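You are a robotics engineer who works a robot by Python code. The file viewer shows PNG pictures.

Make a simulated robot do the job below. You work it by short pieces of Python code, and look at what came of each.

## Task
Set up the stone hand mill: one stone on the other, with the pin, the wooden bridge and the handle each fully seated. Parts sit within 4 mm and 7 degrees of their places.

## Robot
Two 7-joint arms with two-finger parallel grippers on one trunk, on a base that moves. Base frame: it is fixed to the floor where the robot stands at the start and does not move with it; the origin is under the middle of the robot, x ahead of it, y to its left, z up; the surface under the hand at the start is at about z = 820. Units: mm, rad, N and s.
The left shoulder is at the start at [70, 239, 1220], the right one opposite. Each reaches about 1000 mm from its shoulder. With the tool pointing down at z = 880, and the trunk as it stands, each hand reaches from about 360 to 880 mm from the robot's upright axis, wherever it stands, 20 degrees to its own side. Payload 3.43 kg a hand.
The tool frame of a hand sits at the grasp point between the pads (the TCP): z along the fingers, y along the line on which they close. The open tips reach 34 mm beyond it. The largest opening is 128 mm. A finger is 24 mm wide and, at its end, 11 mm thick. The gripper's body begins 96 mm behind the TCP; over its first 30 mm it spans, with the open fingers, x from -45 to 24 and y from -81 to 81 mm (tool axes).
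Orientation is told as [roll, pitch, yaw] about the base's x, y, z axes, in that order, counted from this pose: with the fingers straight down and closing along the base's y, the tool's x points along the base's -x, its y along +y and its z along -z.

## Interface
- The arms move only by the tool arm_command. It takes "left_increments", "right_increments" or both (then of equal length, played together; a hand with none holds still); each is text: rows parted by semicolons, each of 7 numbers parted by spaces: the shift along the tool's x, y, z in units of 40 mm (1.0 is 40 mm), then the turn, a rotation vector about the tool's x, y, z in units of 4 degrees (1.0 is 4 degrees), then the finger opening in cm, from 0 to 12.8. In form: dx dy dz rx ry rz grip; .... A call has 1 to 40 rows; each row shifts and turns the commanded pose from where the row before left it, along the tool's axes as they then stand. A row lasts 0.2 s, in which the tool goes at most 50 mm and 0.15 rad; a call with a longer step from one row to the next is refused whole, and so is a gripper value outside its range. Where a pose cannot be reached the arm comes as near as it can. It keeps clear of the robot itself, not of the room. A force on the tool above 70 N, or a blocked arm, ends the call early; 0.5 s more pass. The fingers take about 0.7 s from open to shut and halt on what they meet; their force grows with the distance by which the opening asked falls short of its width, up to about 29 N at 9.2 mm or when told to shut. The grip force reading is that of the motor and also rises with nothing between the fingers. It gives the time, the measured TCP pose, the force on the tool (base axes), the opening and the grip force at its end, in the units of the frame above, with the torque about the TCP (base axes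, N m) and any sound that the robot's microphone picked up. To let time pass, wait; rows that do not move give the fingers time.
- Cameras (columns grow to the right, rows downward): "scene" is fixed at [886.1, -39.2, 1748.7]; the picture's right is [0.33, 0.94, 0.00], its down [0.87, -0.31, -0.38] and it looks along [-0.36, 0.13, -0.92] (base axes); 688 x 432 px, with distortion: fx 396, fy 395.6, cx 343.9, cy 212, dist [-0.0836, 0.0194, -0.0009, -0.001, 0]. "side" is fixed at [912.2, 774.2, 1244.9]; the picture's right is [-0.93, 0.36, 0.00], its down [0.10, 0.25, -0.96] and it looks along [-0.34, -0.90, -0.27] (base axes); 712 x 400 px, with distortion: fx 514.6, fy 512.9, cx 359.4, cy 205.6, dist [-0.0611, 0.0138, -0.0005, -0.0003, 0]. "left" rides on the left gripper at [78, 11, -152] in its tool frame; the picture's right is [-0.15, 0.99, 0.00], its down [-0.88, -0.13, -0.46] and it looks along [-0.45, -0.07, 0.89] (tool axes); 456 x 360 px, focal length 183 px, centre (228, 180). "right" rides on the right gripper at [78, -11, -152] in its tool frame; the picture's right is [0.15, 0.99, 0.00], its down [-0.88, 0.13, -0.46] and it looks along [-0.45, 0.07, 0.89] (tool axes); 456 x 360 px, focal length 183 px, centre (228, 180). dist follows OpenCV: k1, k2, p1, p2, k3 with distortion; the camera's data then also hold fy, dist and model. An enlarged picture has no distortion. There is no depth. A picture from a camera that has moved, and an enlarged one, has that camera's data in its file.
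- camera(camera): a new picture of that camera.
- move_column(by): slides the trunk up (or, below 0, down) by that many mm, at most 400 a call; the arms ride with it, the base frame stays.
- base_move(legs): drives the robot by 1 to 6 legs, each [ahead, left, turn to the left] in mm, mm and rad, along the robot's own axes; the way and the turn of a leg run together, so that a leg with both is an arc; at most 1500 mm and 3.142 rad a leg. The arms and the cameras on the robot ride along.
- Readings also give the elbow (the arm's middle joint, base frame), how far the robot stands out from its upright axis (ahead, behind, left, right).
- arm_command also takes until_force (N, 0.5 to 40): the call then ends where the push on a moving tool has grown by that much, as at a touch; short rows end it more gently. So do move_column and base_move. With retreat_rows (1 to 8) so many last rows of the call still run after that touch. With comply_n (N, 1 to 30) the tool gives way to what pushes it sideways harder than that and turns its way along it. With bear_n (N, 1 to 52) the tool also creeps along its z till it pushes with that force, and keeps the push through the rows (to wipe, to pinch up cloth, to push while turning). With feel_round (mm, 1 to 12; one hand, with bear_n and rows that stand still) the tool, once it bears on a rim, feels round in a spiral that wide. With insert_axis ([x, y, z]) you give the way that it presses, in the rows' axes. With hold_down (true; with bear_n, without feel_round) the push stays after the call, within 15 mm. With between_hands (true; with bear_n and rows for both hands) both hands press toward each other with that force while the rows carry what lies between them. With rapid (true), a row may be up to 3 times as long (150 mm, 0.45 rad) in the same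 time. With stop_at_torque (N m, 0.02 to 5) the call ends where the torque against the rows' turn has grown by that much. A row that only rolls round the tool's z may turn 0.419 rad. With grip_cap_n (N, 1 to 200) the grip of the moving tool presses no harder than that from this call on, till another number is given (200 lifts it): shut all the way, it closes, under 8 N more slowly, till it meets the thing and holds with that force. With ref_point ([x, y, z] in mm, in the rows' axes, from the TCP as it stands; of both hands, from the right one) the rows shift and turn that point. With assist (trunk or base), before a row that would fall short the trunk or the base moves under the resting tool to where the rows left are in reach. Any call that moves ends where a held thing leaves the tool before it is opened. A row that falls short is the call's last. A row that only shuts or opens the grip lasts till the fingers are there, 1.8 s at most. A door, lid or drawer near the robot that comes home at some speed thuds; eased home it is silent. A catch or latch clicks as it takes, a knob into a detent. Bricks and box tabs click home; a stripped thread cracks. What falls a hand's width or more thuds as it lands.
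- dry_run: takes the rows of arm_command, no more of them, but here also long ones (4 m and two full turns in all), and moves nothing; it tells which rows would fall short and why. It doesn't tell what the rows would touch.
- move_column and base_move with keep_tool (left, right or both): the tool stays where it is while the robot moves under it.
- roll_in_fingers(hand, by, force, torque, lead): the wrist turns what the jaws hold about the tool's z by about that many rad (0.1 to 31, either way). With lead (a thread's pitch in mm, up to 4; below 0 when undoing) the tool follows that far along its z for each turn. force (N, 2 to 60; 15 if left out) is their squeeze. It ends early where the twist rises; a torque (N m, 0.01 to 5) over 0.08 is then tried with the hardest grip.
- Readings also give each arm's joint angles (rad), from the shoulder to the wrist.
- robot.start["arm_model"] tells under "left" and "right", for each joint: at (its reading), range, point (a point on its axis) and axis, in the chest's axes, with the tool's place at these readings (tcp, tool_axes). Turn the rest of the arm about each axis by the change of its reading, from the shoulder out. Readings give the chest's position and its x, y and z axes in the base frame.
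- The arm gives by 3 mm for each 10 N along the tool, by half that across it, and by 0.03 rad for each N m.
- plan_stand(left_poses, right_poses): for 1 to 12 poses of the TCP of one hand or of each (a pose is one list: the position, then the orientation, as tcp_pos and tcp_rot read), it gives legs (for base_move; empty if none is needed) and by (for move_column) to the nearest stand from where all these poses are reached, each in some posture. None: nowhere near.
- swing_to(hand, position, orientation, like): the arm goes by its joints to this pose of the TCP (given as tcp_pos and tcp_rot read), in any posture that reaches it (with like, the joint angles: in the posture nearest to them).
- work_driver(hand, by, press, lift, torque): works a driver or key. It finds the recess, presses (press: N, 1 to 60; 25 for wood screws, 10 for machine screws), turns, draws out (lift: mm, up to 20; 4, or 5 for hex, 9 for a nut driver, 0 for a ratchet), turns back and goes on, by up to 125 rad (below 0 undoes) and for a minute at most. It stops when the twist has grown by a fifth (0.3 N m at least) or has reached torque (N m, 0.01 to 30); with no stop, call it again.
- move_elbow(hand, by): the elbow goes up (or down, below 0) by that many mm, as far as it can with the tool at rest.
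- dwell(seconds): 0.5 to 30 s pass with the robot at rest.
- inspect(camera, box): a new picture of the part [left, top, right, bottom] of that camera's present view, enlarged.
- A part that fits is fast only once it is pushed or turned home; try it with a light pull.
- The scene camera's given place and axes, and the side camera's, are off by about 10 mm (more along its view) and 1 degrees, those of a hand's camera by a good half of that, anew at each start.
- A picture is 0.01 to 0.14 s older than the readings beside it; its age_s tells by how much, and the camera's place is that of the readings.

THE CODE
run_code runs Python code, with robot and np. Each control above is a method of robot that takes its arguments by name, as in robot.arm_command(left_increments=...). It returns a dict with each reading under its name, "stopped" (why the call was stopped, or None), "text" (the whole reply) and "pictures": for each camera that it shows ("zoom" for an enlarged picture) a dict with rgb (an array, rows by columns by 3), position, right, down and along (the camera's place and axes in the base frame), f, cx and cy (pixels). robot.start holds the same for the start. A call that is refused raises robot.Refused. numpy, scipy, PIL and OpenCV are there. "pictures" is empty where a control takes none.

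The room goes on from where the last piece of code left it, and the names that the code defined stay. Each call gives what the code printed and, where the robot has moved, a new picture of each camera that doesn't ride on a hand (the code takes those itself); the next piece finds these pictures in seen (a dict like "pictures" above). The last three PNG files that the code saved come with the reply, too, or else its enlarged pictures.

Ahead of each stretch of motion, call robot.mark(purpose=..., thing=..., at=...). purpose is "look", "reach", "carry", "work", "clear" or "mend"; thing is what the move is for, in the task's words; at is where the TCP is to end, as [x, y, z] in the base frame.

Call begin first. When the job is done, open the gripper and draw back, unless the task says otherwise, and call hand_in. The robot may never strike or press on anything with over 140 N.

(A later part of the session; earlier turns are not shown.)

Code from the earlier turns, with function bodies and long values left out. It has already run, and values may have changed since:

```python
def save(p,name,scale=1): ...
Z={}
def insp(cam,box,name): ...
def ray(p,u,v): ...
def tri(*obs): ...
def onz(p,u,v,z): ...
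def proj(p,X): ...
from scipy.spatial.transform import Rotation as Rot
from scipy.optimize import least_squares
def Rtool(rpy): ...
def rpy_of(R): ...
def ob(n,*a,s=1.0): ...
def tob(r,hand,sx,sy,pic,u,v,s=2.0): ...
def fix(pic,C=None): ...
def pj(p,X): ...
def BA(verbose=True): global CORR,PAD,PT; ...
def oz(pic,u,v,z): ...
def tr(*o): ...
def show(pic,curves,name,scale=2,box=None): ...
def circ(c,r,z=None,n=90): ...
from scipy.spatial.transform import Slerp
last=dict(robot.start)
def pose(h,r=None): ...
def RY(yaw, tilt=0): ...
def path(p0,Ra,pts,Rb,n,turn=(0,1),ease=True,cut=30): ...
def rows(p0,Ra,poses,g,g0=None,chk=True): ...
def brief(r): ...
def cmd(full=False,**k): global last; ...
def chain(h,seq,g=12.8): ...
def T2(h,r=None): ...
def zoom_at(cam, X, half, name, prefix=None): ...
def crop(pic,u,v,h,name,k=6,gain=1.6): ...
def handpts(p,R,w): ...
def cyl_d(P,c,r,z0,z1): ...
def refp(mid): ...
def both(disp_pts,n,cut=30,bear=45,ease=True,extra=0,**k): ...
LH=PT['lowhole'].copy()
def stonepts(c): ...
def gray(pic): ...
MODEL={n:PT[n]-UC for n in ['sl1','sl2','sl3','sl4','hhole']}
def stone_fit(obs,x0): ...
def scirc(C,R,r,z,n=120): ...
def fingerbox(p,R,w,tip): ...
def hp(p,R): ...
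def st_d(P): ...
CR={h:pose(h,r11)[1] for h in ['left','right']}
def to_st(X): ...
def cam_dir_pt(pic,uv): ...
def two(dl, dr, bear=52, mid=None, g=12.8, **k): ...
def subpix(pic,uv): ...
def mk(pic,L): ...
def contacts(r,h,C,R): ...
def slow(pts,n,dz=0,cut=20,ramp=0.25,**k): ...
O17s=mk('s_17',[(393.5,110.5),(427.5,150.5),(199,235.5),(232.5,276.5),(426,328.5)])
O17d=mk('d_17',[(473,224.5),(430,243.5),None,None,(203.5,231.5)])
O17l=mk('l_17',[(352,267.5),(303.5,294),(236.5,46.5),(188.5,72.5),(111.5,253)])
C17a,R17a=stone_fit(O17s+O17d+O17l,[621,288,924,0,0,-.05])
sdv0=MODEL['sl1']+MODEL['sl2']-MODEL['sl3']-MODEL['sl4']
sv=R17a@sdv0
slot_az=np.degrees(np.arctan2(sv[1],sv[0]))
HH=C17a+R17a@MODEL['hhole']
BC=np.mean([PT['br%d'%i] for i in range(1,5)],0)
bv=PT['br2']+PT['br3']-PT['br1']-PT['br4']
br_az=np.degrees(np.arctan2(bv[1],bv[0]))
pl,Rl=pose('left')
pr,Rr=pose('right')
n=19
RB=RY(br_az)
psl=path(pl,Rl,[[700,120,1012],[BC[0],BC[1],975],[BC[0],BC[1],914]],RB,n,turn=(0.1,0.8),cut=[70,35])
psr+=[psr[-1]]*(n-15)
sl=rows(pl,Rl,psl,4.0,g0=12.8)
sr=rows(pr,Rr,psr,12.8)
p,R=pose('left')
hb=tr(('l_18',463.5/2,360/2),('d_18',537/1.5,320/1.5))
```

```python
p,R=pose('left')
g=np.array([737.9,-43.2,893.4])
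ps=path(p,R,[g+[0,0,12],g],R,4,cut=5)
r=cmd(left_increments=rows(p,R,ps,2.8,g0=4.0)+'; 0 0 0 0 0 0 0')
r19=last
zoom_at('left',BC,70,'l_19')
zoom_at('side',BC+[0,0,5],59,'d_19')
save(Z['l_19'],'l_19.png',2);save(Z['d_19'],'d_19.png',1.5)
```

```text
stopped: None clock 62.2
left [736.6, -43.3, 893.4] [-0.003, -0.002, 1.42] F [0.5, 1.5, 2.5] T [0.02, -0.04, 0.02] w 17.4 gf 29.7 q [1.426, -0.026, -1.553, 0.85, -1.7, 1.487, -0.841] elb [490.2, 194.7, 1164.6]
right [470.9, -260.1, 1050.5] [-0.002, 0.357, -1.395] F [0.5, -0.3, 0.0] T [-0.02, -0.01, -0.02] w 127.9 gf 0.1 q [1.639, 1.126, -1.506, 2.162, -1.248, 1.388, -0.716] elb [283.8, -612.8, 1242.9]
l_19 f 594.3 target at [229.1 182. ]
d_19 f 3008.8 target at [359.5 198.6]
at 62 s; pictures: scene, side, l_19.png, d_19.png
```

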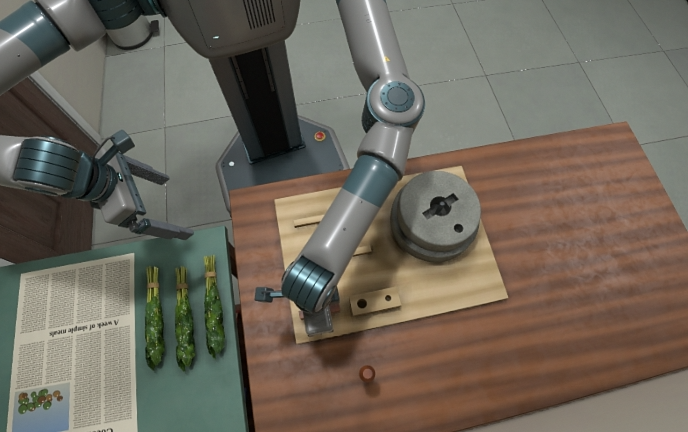

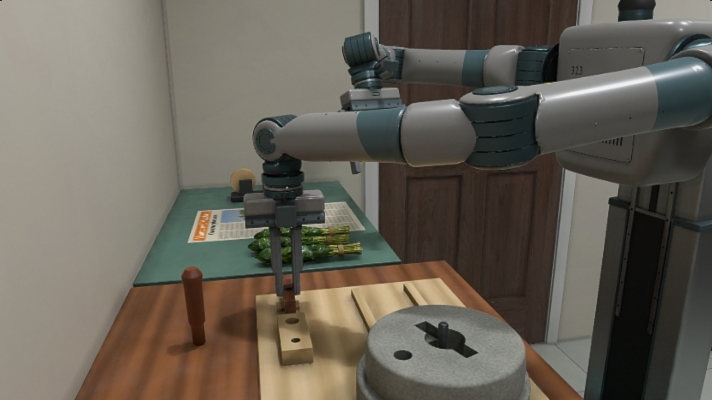

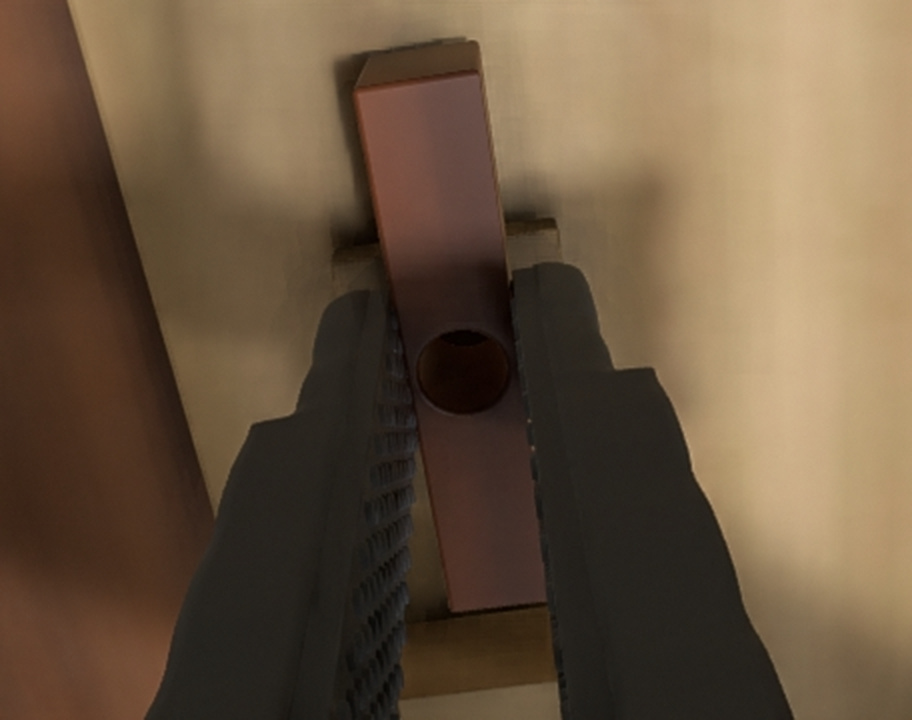

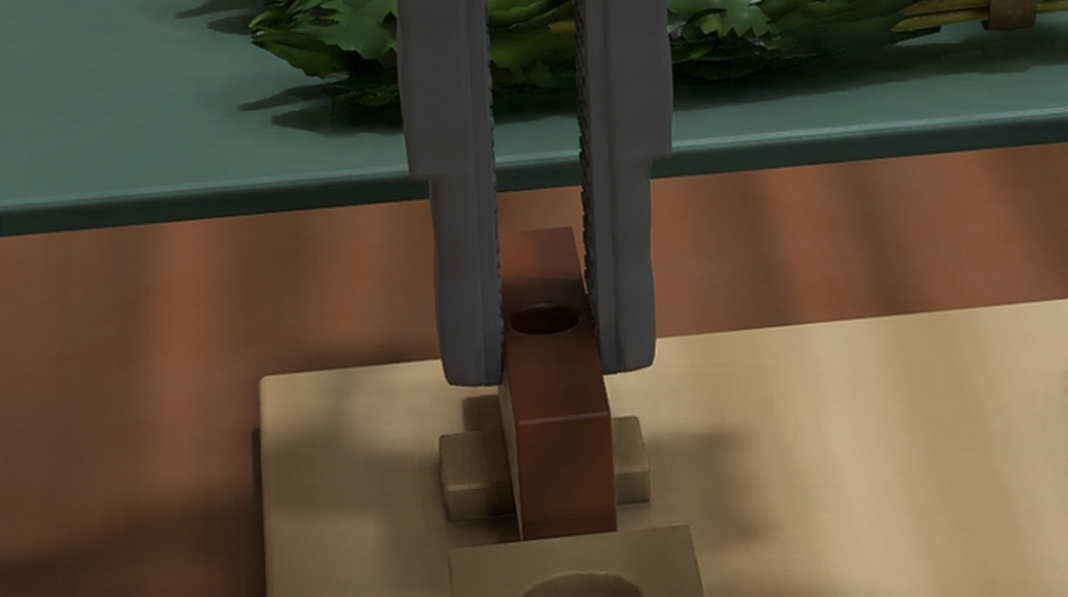

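```python
p,R=pose('left')
PTOP=np.array([622.2,287.5,944.])
RS=RY(103.5)
ps=path(p,R,[[p[0],p[1],945],[670,150,1024],[PTOP[0],PTOP[1],1024],[PTOP[0],PTOP[1],1006]],RS,20,turn=(0.15,0.85),cut=[30,60,12])
def brpts(p,R): return p+np.array([[x,y,z] for x in np.linspace(-44.3,44.3,9) for y in(-8.7,8.7) for z in (29.5,56.5)])@R.T
print([(round(cyl_d(brpts(a,b),LH,105,828,925)),round(cyl_d(brpts(a,b),LH,6,828,945))) for a,b in ps])
robot.mark(purpose='carry',thing='wooden bridge',at=[622,288,963])
r=cmd(left_increments=rows(p,R,ps,0))
r20=last
CR['left']=pose('left')[1]
zoom_at('left',PTOP+[0,-3,5],70,'l_20')
zoom_at('side',PTOP+[0,0,5],70,'d_20')
zoom_at('scene',PTOP+[0,0,0],57,'s_20')
save(Z['l_20'],'l_20.png',2);save(Z['d_20'],'d_20.png',1.5);save(Z['s_20'],'s_20.png',1.5)
```

```text
[(203, 302), (203, 302), (202, 301), (192, 291), (171, 270), (146, 245), (121, 220), (96, 195), (72, 170), (51, 145), (37, 120), (37, 95), (41, 71), (42, 47), (42, 27), (42, 22), (42, 23), (39, 19), (28, 8), (24, 5)]
stopped: None clock 67.5
left [622.4, 288.2, 1004.8] [0.003, -0.001, 1.807] F [-0.3, 0.2, 0.2] T [0.01, 0.0, 0.03] w 17.4 gf 28.6 q [1.522, 0.82, -1.447, 1.723, -1.588, 1.663, -0.435] elb [386.9, 530.7, 1214.9]
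right [470.0, -259.5, 1050.1] [-0.002, 0.357, -1.395] F [1.4, 0.2, 0.0] T [0.02, 0.0, 0.03] w 127.9 gf 0.1 q [1.637, 1.127, -1.506, 2.161, -1.246, 1.388, -0.719] elb [283.8, -612.8, 1242.9]
l_20 f 594.3 target at [229.9 181.5]
d_20 f 2531.4 target at [355.7 198.6]
s_20 f 2342.9 target at [342.6 218.4]
at 67 s; pictures: scene, side, l_20.png, d_20.png, s_20.png
```

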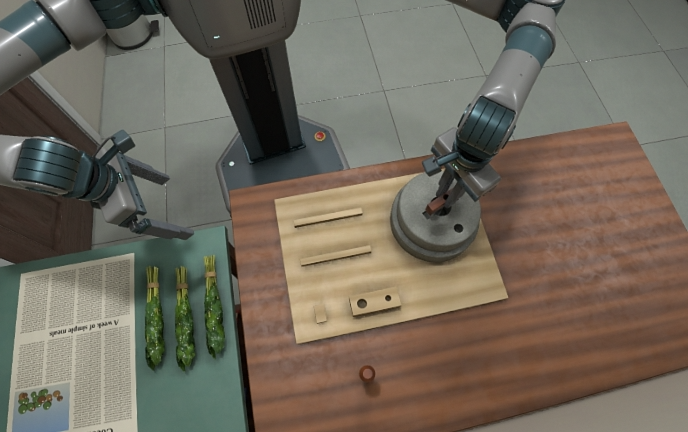

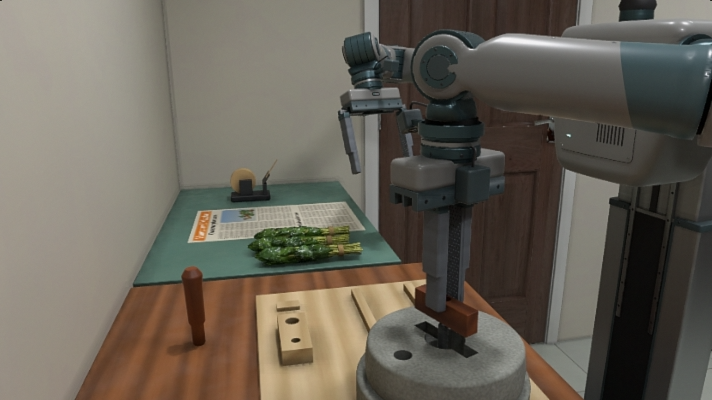

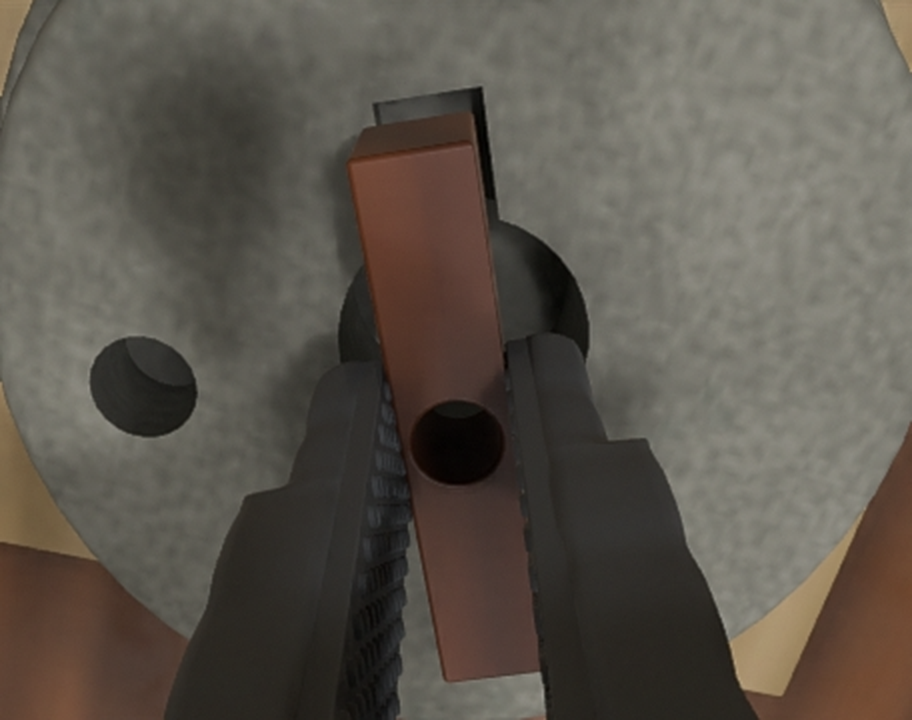

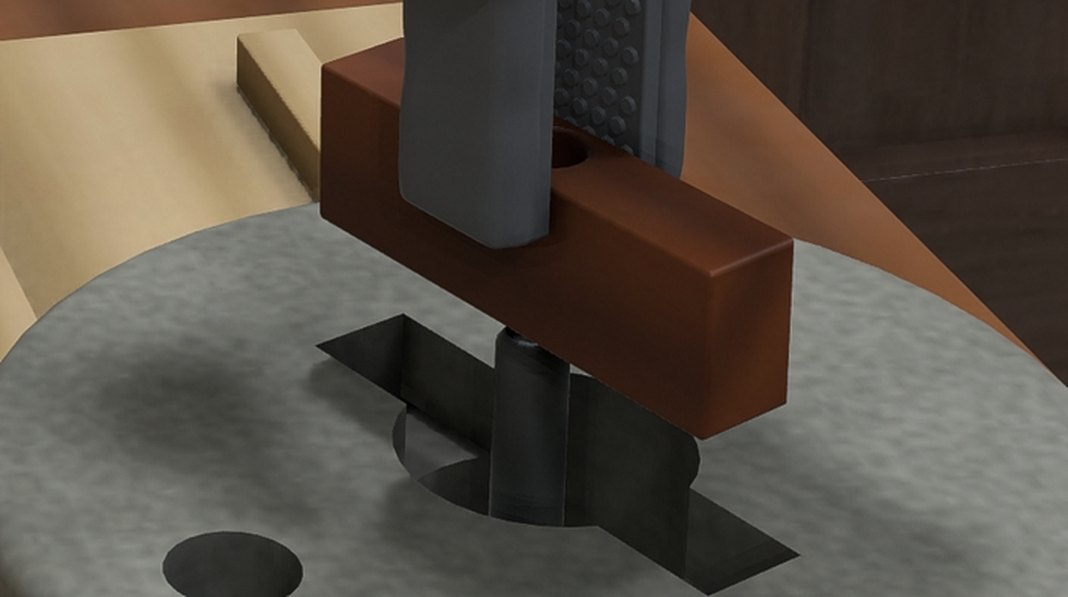

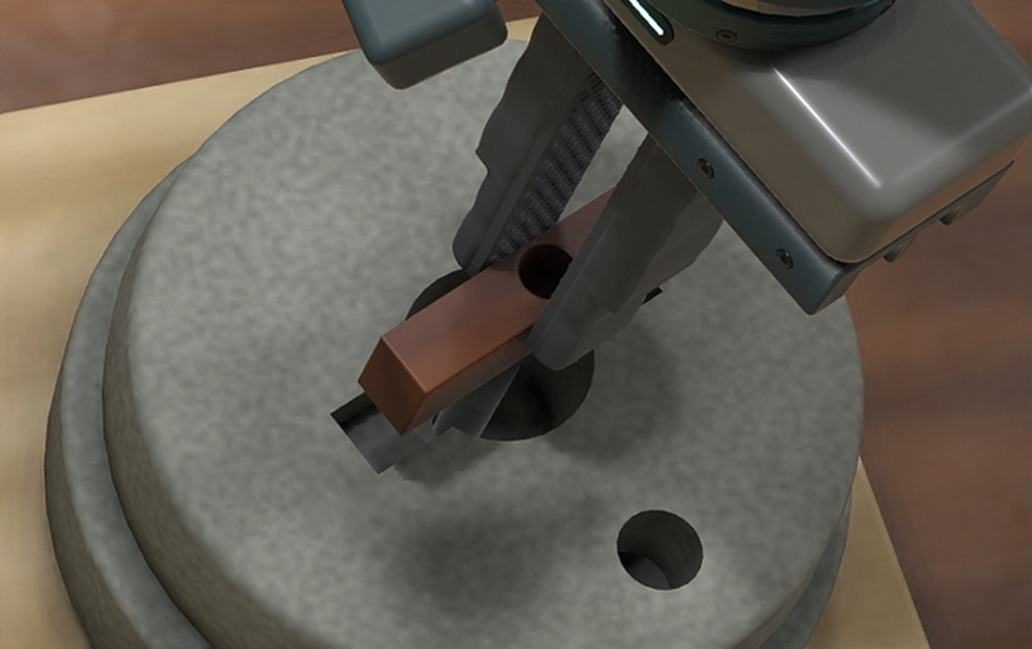

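```python
def sc(pic,k,L): return [(a,pic,u/k,v/k) for a,u,v in L]
BO=sc('d_20',1.5,[((-1,1,0),321,66),((1,1,0),712,276),((1,-1,0),794,238),((-1,1,1),321,216),((1,1,1),703,439),((1,-1,1),787,403)])+sc('s_20',1.5,[((-1,-1,0),383,335),((-1,1,0),426,394),((-1,-1,1),358,381),((-1,1,1),403,436),((0,0,0),546,270)])
BOl=sc('l_20',2,[((-1,1,0),348,162),((-1,-1,0),473,142),((1,1,0),444,682),((0,0,0),457,442.5),((-1,1,1),361,128),((-1,-1,1),473,112)])
def br_fit(O,x0=[622,288,975,0,0,0.235,26]):
    def res(x):
        R=Rot.from_rotvec(x[3:6]).as_matrix()
        return np.concatenate([pj(fix(pic),x[:3]+R@np.array([a[1]*8.65,a[0]*44.15,-a[2]*x[6]]))-[u,v] for a,pic,u,v in O])
    S=least_squares(res,x0,x_scale=[1,1,1,.01,.01,.01,1]);R=Rot.from_rotvec(S.x[3:6]).as_matrix()
    print('top',S.x[:3].round(1),'rot',np.degrees(S.x[3:6]).round(2),'H',S.x[6].round(1),'bottom',(S.x[:3]-R[:,2]*S.x[6]).round(1),'rms',np.std(S.fun).round(2));return S.x
br_fit(BO);br_fit(BO+BOl)
SO=sc('d_20',1.5,[('sl4',315,346),('sl3',404,314),('sl1',801,555),('sl2',708,595),('hhole',233,569)])+sc('s_20',1.5,[('sl3',330,414),('sl4',379,473),('sl2',662,291),('hhole',660,549.5)])
SOl=sc('l_20',2,[('sl4',373,103),('sl3',483,87),('hhole',143.5,386.5)])
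C20,R20=stone_fit(SO,[621,288,924,0,0,-.05]);stone_fit(SO+SOl,[621,288,924,0,0,-.05])
sv=R20@sdv0;print('slot az',np.degrees(np.arctan2(sv[1],sv[0])))
print('slot end by hand cam',oz('l_20',428/2,95/2,C20[2]),'by fit',(C20+R20@(MODEL['sl3']+MODEL['sl4'])/2).round(1))
im=Z['d_18m'];print('pin top',pj(fix('d_18m'),PTOP));a=crop('d_18m',343,135,45,'a.png',gain=1.2)
```

```text
top [621.9 288.7 975.5] rot [ 0.06  1.18 13.62] H 27.2 bottom [621.4 288.7 948.3] rms 0.81
top [622.1 288.5 975.5] rot [-0.15  1.49 13.83] H 27.3 bottom [621.4 288.3 948.2] rms 1.22
centre [620.  289.3 923.4] rotvec deg [ 0.11  0.14 -3.27] axis [ 0.002 -0.002  1.   ] rms 0.47
centre [620.1 289.2 923.4] rotvec deg [ 0.1   0.1  -3.22] axis [ 0.002 -0.002  1.   ] rms 0.92
slot az 103.14587493977653
slot end by hand cam [631.1 244.3 923.4] by fit [630.4 244.6 923.2]
pin top [346.00404253 116.27487927]
at 67 s; pictures: a.png
```

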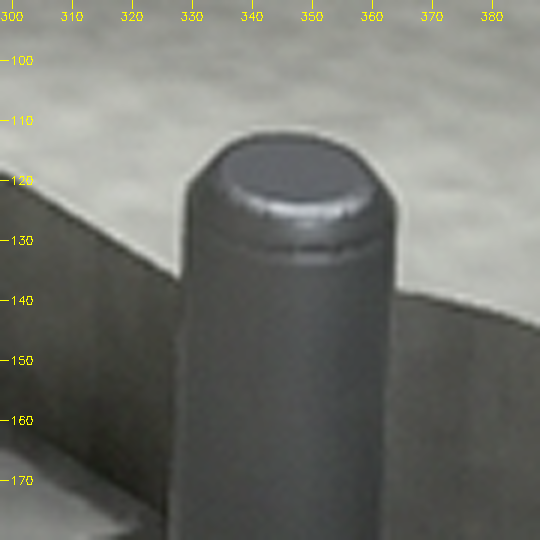

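```python
print(tr(('d_18m',346.8,118.3),('s_18m',325.5,176)))
def one(h,ds,g=0,Rn=None,**k):
    z=np.zeros(3);R0_=CR[h];n=len(ds)
    Rs_=[R0_]*n if Rn is None else Slerp([0,1],Rot.from_matrix([R0_,Rn]))(np.arange(1,n+1)/n).as_matrix()
    r=cmd(**{h+'_increments':rows(z,R0_,[(np.array(a,float),b) for a,b in zip(ds,Rs_)],g)},**k)
    if Rn is not None: CR[h]=Rn
    return r
ds=[[0,0,-4.5],[0,0,-9],[-0.4,0.1,-13.5],[-0.8,0.2,-18],[-1.1,0.3,-22]]
r=one('left',ds,Rn=Rot.from_euler('z',-0.5,degrees=True).as_matrix()@CR['left'],until_force=5)
r21=last
zoom_at('left',PTOP+[0,-10,-10],70,'l_21')
zoom_at('side',PTOP+[0,0,-5],70,'d_21')
zoom_at('scene',PTOP+[0,0,0],57,'s_21')
save(Z['l_21'],'l_21.png',2);save(Z['d_21'],'d_21.png',1.5);save(Z['s_21'],'s_21.png',1.5)
```

```text
(array([622.2, 287.8, 943.3]), [0.2, 0.2])
stopped: None clock 69.1
left [622.9, 287.7, 982.8] [0.005, -0.001, 1.798] F [0.3, -0.6, -0.3] T [-0.01, 0.0, 0.03] w 17.4 gf 29.3 q [1.491, 0.824, -1.457, 1.728, -1.614, 1.634, -0.443] elb [383.5, 533.4, 1202.9]
right [470.0, -259.5, 1050.0] [-0.002, 0.357, -1.395] F [1.2, -1.1, -0.8] T [0.01, 0.03, -0.02] w 127.9 gf 0.1 q [1.637, 1.127, -1.506, 2.161, -1.246, 1.388, -0.721] elb [283.8, -612.8, 1242.9]
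l_21 f 596.8 target at [228.9 181.1]
d_21 f 2523.4 target at [353.9 196.4]
s_21 f 2342.9 target at [342.6 218.4]
at 69 s; pictures: scene, side, l_21.png, d_21.png, s_21.png
```

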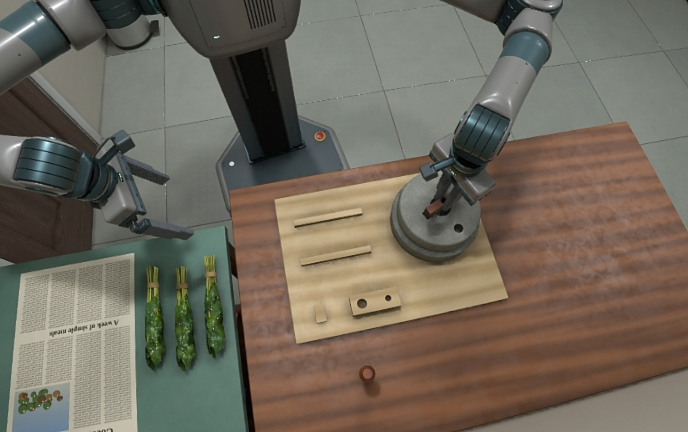

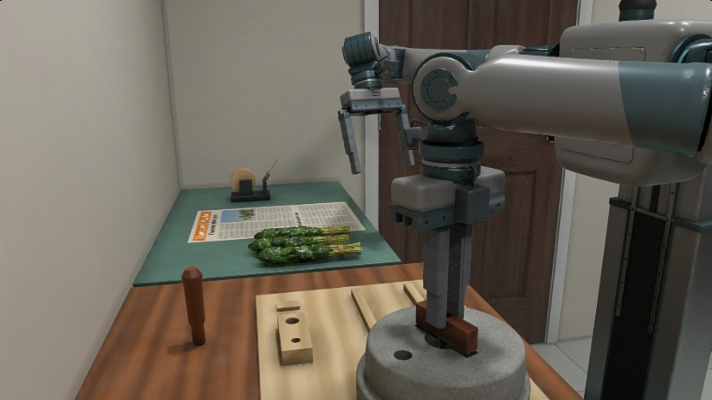

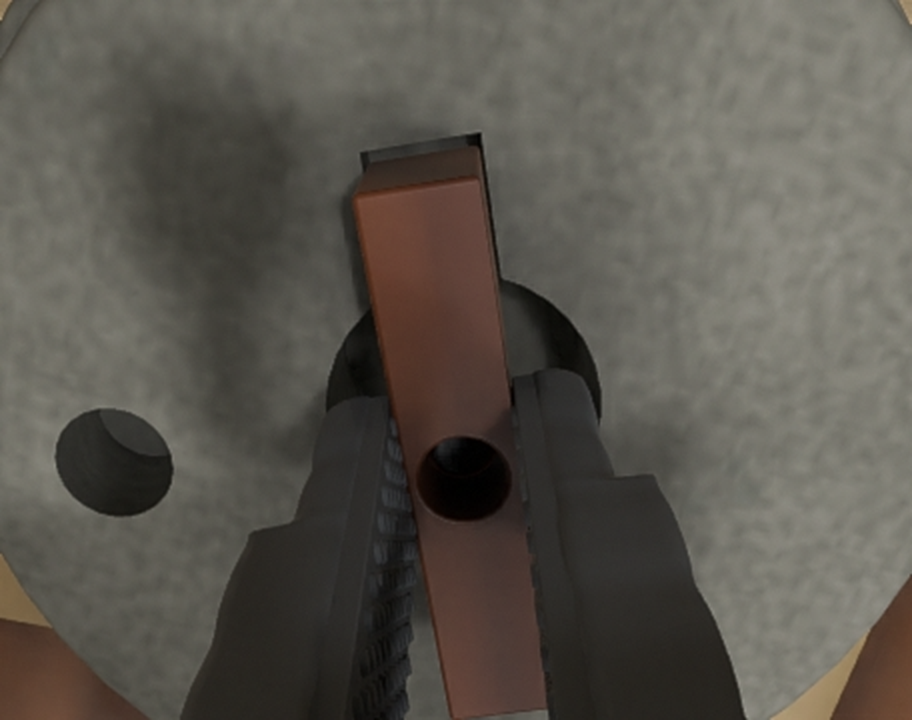

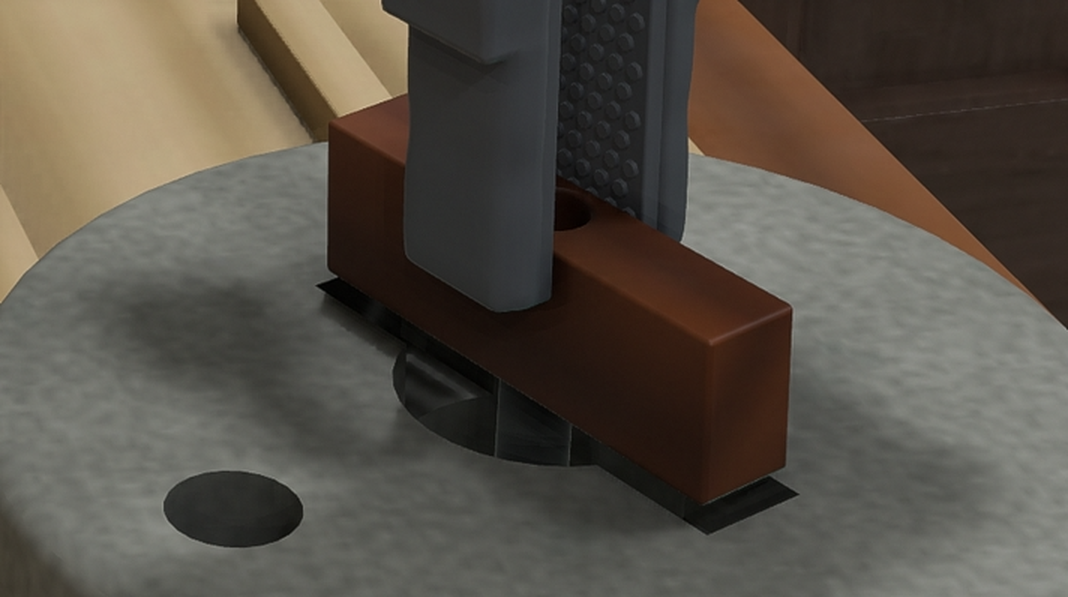

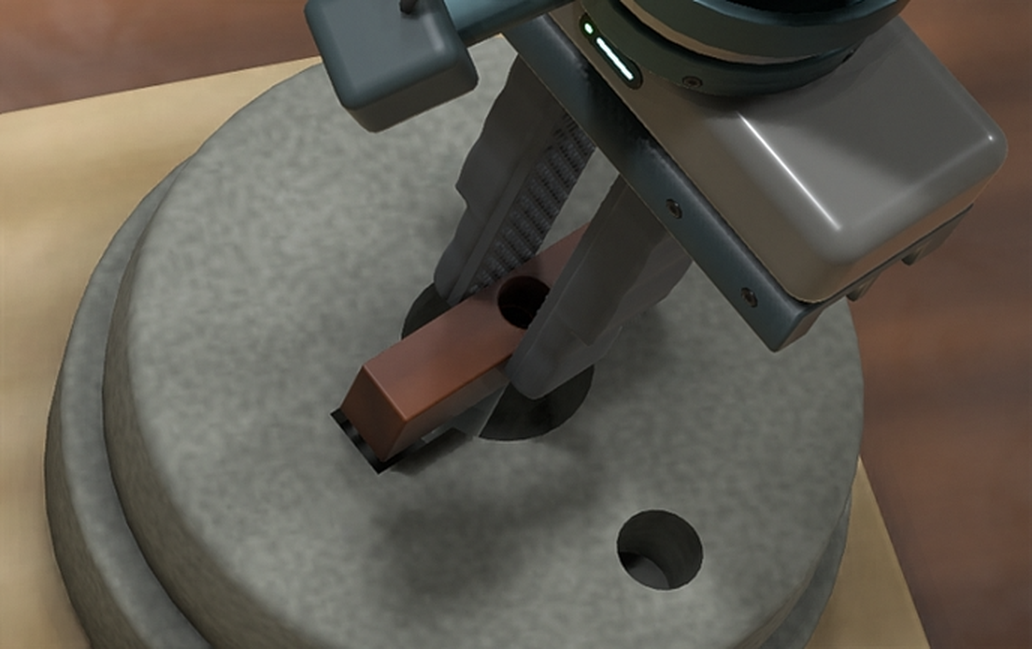

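```python
BO=sc('d_21',1.5,[((-1,1,0),328,123),((1,1,0),711,344),((1,-1,0),793,305),((-1,1,1),328,272),((1,1,1),703,505),((1,-1,1),786,467)])+sc('s_21',1.5,[((-1,-1,0),363,364),((-1,1,0),407,422),((-1,-1,1),340,407),((-1,1,1),383,463),((0,0,0),526,302)])
xb=br_fit(BO,[622,288,953,0,0,0.235,27])
SO=sc('d_21',1.5,[('sl4',316,285),('sl1',799,494),('sl2',707,534),('hhole',233,509)])+sc('s_21',1.5,[('sl3',330,414),('sl4',379,473),('hhole',660,549.5)])
C21,R21=stone_fit(SO,[621,288,924,0,0,-.05])
nrm=np.array([np.cos(np.radians(13.15)),np.sin(np.radians(13.15)),0]);alg=np.array([-nrm[1],nrm[0],0])
Rb=Rot.from_rotvec(xb[3:6]).as_matrix();bb=xb[:3]-Rb[:,2]*xb[6]
print('lat',(bb-C20)@nrm,'along',(bb-C20)@alg)
e1=(oz('l_21',368/2,165/2,926.3)+oz('l_21',479/2,146/2,926.3))/2;e2=(oz('l_21',360/2,152/2,923.4)+oz('l_21',482/2,133/2,923.4))/2
print('hand cam end: lat',(e1-e2)@nrm,'along',(e1-e2)@alg)
```

```text
top [620.7 289.1 954.4] rot [ 0.25  1.43 13.12] H 27.5 bottom [620.  289.2 926.9] rms 0.69
centre [620.  289.2 923.5] rotvec deg [ 0.01  0.28 -3.27] axis [ 0.005 -0.     1.   ] rms 0.39
lat -0.0722058705011922 along -0.09665728551892055
hand cam end: lat -0.18295097135516286 along 1.6344812455578415
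at 69 s; pictures: none, as the robot has not moved
```

```python
r=one('left',[[0,0,-4*i] for i in range(1,8)],until_force=8)
r22=last
zoom_at('left',PTOP+[0,-10,-15],70,'l_22')
zoom_at('side',PTOP+[0,0,-5],70,'d_22')
save(Z['l_22'],'l_22.png',2);save(Z['d_22'],'d_22.png',1.5)
```

```text
stopped: stopped in row 7 (left hand): the force on the tool changed by as much as was asked; the commanded pose now lies on the row's line, as far along as the tool got clock 71.1
left [622.1, 288.6, 964.8] [0.007, -0.001, 1.798] F [0.4, 0.0, 0.2] T [0.0, -0.05, 0.02] w 17.4 gf 29.3 q [1.461, 0.822, -1.464, 1.724, -1.639, 1.609, -0.445] elb [383.4, 532.3, 1194.0]
right [470.5, -259.5, 1049.7] [-0.003, 0.357, -1.395] F [0.2, 0.0, -0.2] T [0.0, -0.02, 0.01] w 127.9 gf 0.0 q [1.637, 1.126, -1.506, 2.159, -1.246, 1.388, -0.721] elb [283.8, -612.8, 1242.9]
l_22 f 594.3 target at [229.1 181.3]
d_22 f 2523.4 target at [353.9 196.4]
at 71 s; pictures: scene, side, l_22.png, d_22.png
```

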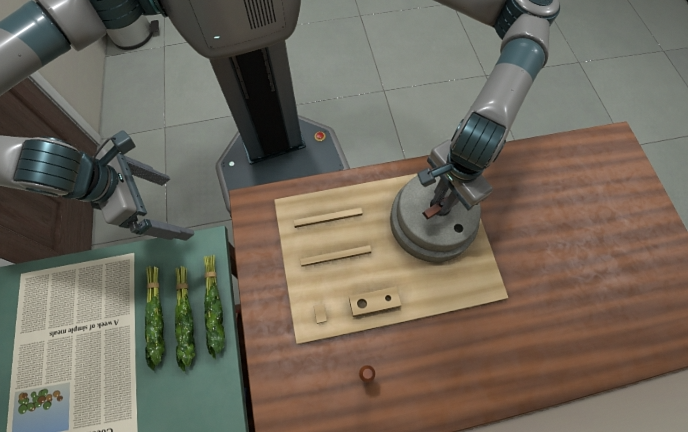

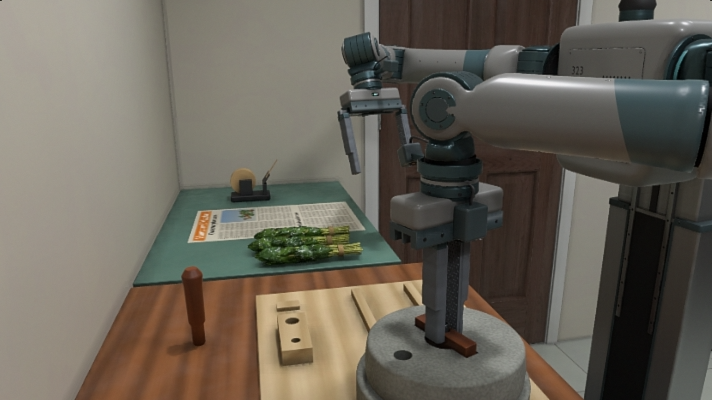

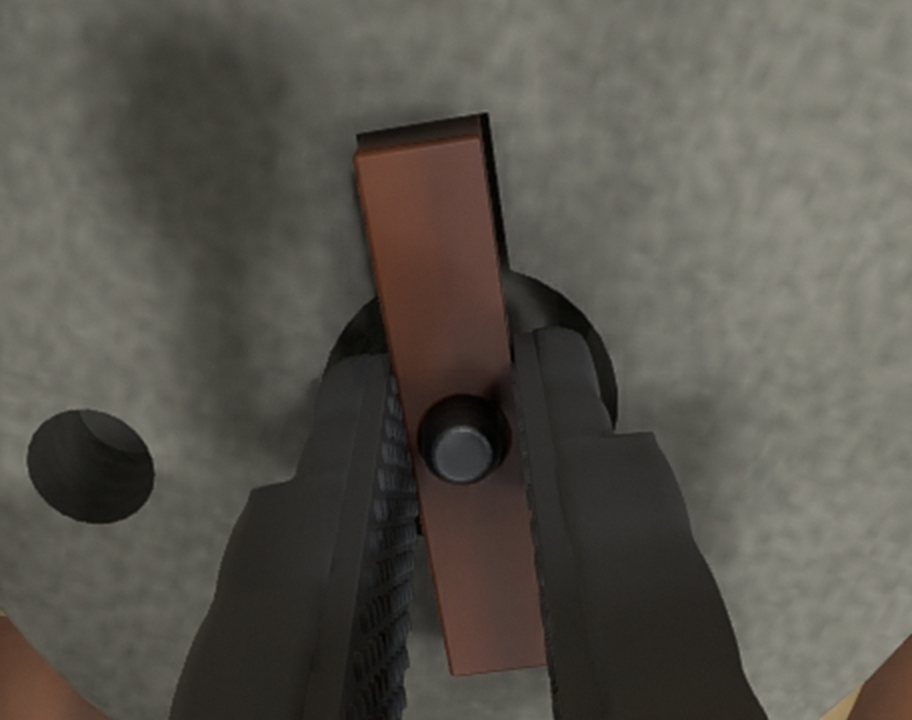

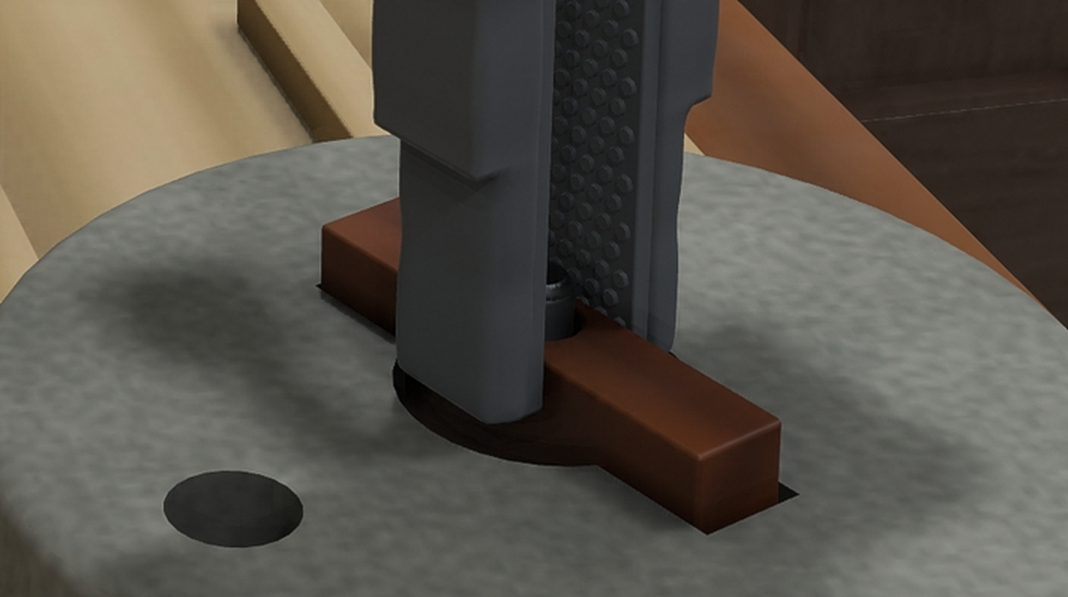

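```python
robot.mark(purpose='work',thing='wooden bridge',at=[622,288,964])
r=cmd(left_increments='; '.join(['0 0 0 0 0 0 0']*6),bear_n=20)
r23=last
zoom_at('side',PTOP+[0,0,-5],70,'d_23')
zoom_at('scene',PTOP+[0,0,0],57,'s_23')
save(Z['d_23'],'d_23.png',1.5);save(Z['s_23'],'s_23.png',1.5)
```

```text
stopped: None clock 72.5
left [621.6, 288.4, 964.5] [0.004, -0.003, 1.797] F [-3.2, 1.1, 21.0] T [0.05, 0.14, -0.05] w 17.4 gf 28.9 q [1.456, 0.82, -1.464, 1.717, -1.642, 1.606, -0.45] elb [383.9, 532.4, 1192.4]
right [469.4, -260.3, 1049.7] [-0.002, 0.357, -1.395] F [0.2, -0.5, -0.5] T [-0.02, -0.03, -0.03] w 127.9 gf 0.0 q [1.635, 1.124, -1.508, 2.155, -1.248, 1.388, -0.723] elb [283.5, -610.5, 1239.6]
d_23 f 2523.4 target at [353.9 196.4]
s_23 f 2342.9 target at [342.6 218.4]
at 73 s; pictures: scene, side, d_23.png, s_23.png
```

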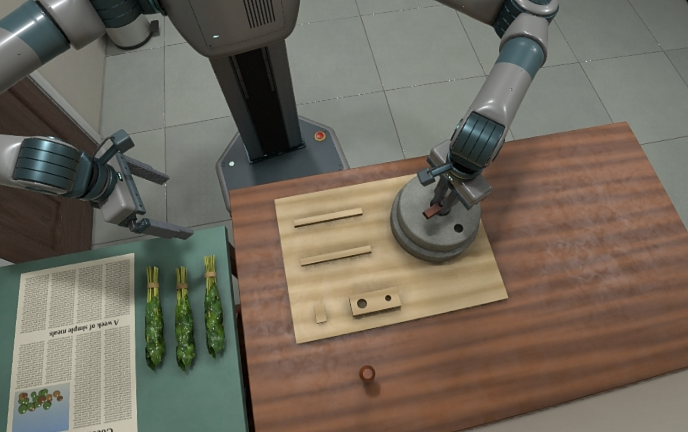

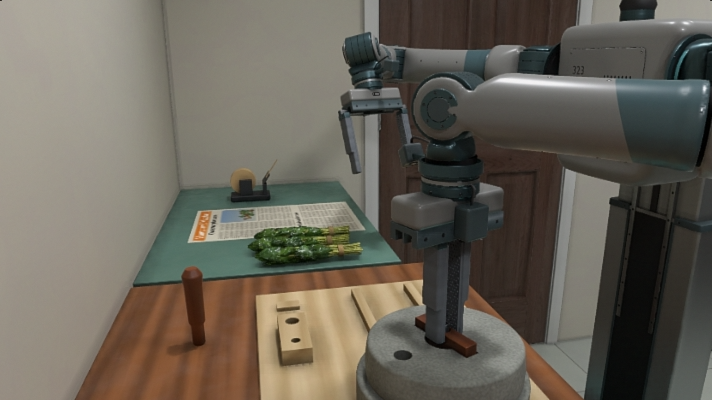

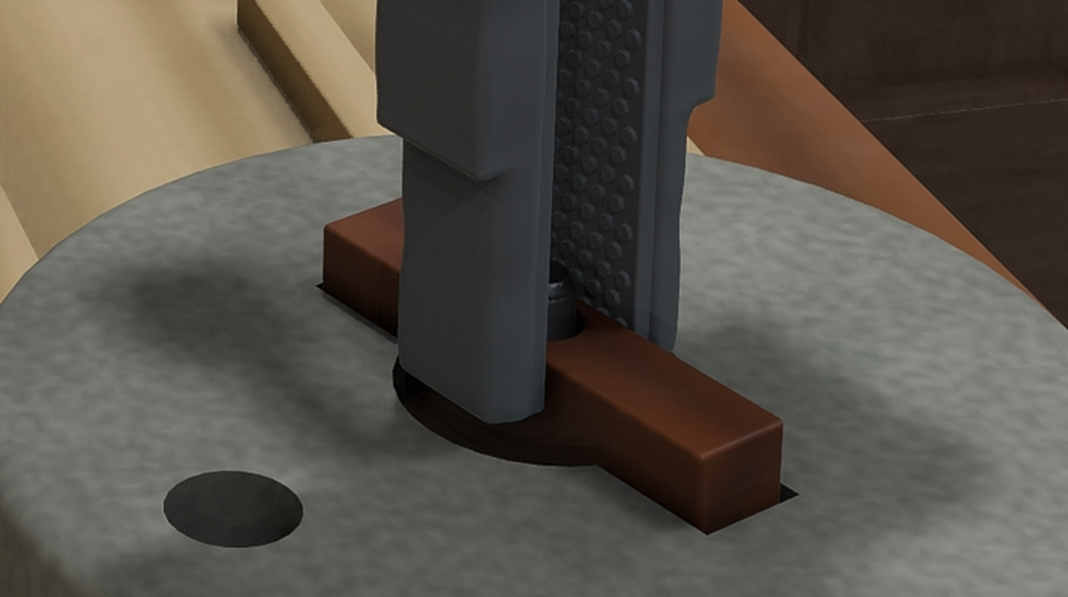

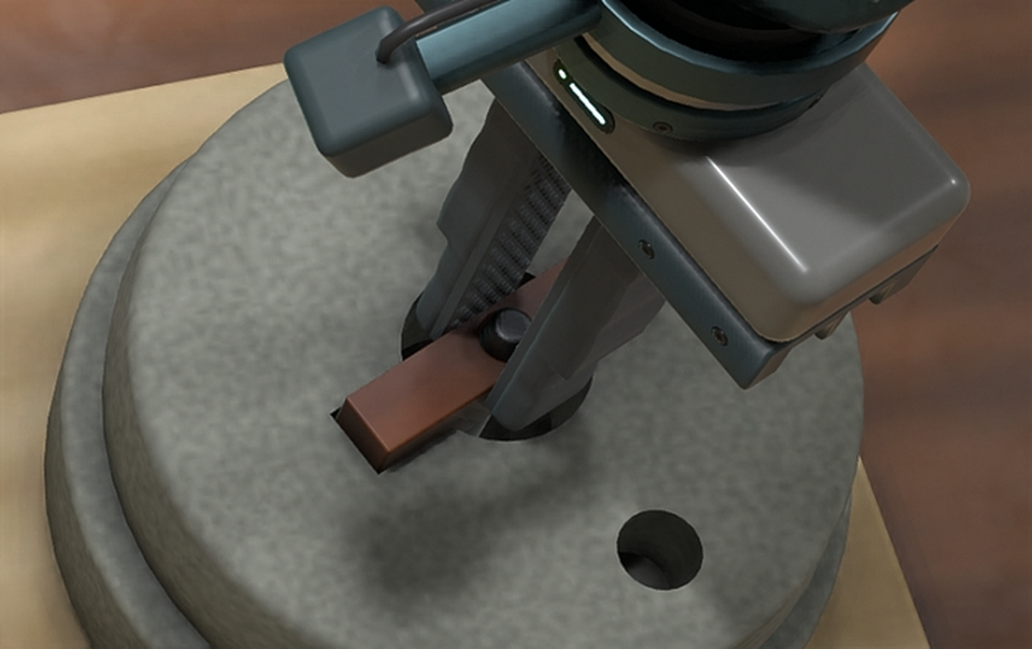

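```python
p,R=pose('left')
robot.mark(purpose='clear',thing='wooden bridge',at=[round(p[0]),round(p[1]),1005])
z=np.zeros(3);Rc=CR['left']
s=rows(z,Rc,[(np.array([0,0,9.]),Rc)],0)+'; 0 0 0 0 0 0 3.4; '+rows(z,Rc,[(np.array([0,0,a]),Rc) for a in (8,22,36,43)],[3.4,3.8,4.5,5.0])
r=cmd(left_increments=s)
r24=last
H=PT['htop'].copy()
RH=RY(5,37)
gH=np.array([H[0],H[1],892.])-15*RH[:,2]
preH=gH-42*RH[:,2]
print('grasp',gH,'pre',preH)
p,R=pose('left')
ps=path(p,R,[[760,120,1020],preH-45*RH[:,2],preH],RH,19,turn=(0,0.85),cut=[70,35])
sl=rows(p,R,ps,6.0,g0=5.0)
print(robot.dry_run(left_increments=sl+'; '+rows(ps[-1][0],RH,[(gH,RH),(gH+[0,0,150],RH),(np.array([675,303,1040.]),RH),(np.array([675,303,980.]),RH)],6.0,chk=False))['text'])
def hp2(p,R,w):
    return np.vstack([handpts(p,R,w),fingerbox(p,R,w,38.5),p+np.array([[x,y,zz] for x in(58,100) for y in(-10,32) for zz in(-135,-175)])@R.T])
print([(round(cyl_d(hp2(a,b,60),LH,46,878,946)),round(cyl_d(hp2(a,b,60),LH,105,828,926)),round(cyl_d(hp2(a,b,60),H,16,817,945))) for a,b in ps])
zoom_at('side',PTOP+[0,0,-5],70,'d_24')
```

```text
stopped: None clock 74.3
left [623.5, 288.5, 1006.4] [0.004, -0.003, 1.797] F [0.0, 0.2, -0.9] T [0.04, 0.02, -0.02] w 49.5 gf 0.1 q [1.517, 0.819, -1.433, 1.726, -1.593, 1.674, -0.44] elb [385.4, 528.3, 1213.9]
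right [470.1, -259.1, 1049.0] [-0.002, 0.357, -1.395] F [-0.3, -0.2, 0.5] T [0.0, 0.01, 0.0] w 127.9 gf 0.0 q [1.637, 1.127, -1.506, 2.161, -1.246, 1.388, -0.721] elb [283.2, -610.6, 1236.8]
grasp [884.2319331    3.24115454 903.97953265] pre [859.05188581   1.03818586 937.52222407]
every row is in reach
[(22, 42, 343), (22, 42, 330), (22, 42, 310), (22, 42, 285), (25, 42, 257), (35, 42, 229), (56, 43, 201), (82, 51, 174), (109, 66, 148), (136, 86, 122), (161, 108, 97), (176, 133, 71), (184, 155, 48), (195, 163, 33), (209, 171, 23), (219, 175, 18), (222, 175, 16), (222, 174, 14), (222, 174, 14)]
d_24 f 2523.4 target at [353.9 196.4]
at 74 s; pictures: scene, side, d_24.png
```

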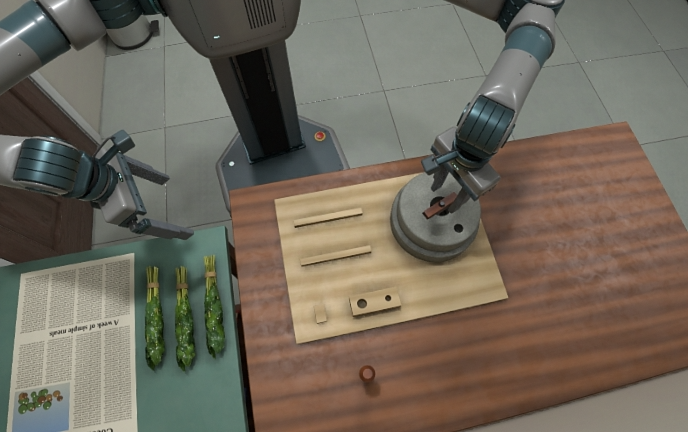

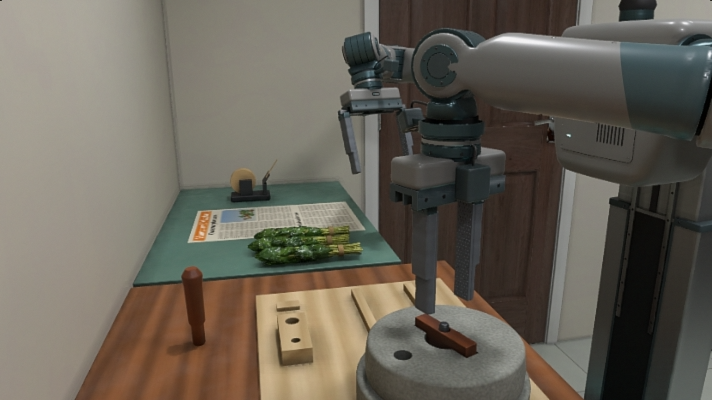

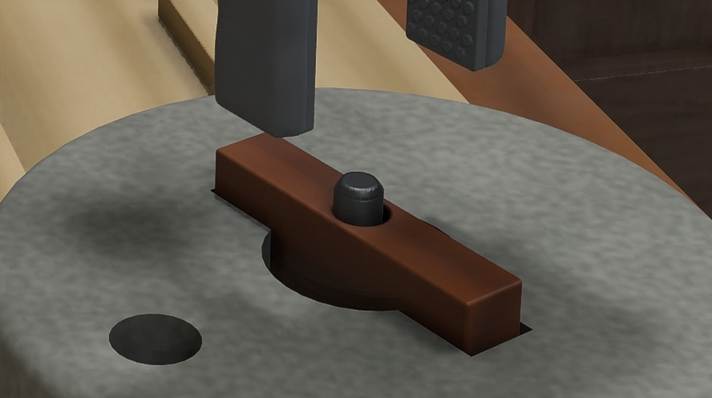

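```python
p,R=pose('left')
ps=path(p,R,[[745,110,1020],preH-55*RH[:,2],preH],RH,19,turn=(0,0.82),cut=[70,35])
print([round(cyl_d(hp2(a,b,70),H,16,817,945)) for a,b in ps])
robot.mark(purpose='reach',thing='handle',at=[round(x) for x in gH])
r=cmd(left_increments=rows(p,R,ps,7.0,g0=5.0))
r25=last
CR['left']=pose('left')[1]
zoom_at('left',[H[0],H[1],885],95,'l_25')
zoom_at('side',[H[0]-15,H[1],890],100,'d_25')
save(Z['l_25'],'l_25.png',2);save(Z['d_25'],'d_25.png',1.5)
```

```text
[340, 327, 307, 281, 252, 224, 196, 170, 144, 120, 94, 71, 52, 41, 31, 24, 21, 19, 19]
stopped: None clock 79.2
left [858.8, 1.2, 938.3] [-0.004, -0.644, 0.095] F [-0.1, 0.2, -0.2] T [0.02, 0.02, 0.0] w 69.7 gf 0.0 q [1.503, 0.089, -1.735, 1.058, -2.173, 1.119, -1.873] elb [499.1, 243.7, 1190.4]
right [470.4, -260.5, 1048.9] [-0.002, 0.357, -1.395] F [-0.5, 0.8, -0.2] T [0.0, 0.02, 0.01] w 127.9 gf 0.1 q [1.639, 1.126, -1.506, 2.162, -1.246, 1.388, -0.717] elb [283.2, -610.6, 1236.8]
l_25 f 439.8 target at [228.4 180.8]
d_25 f 1772.5 target at [362.  197.4]
at 79 s; pictures: scene, side, l_25.png, d_25.png
```

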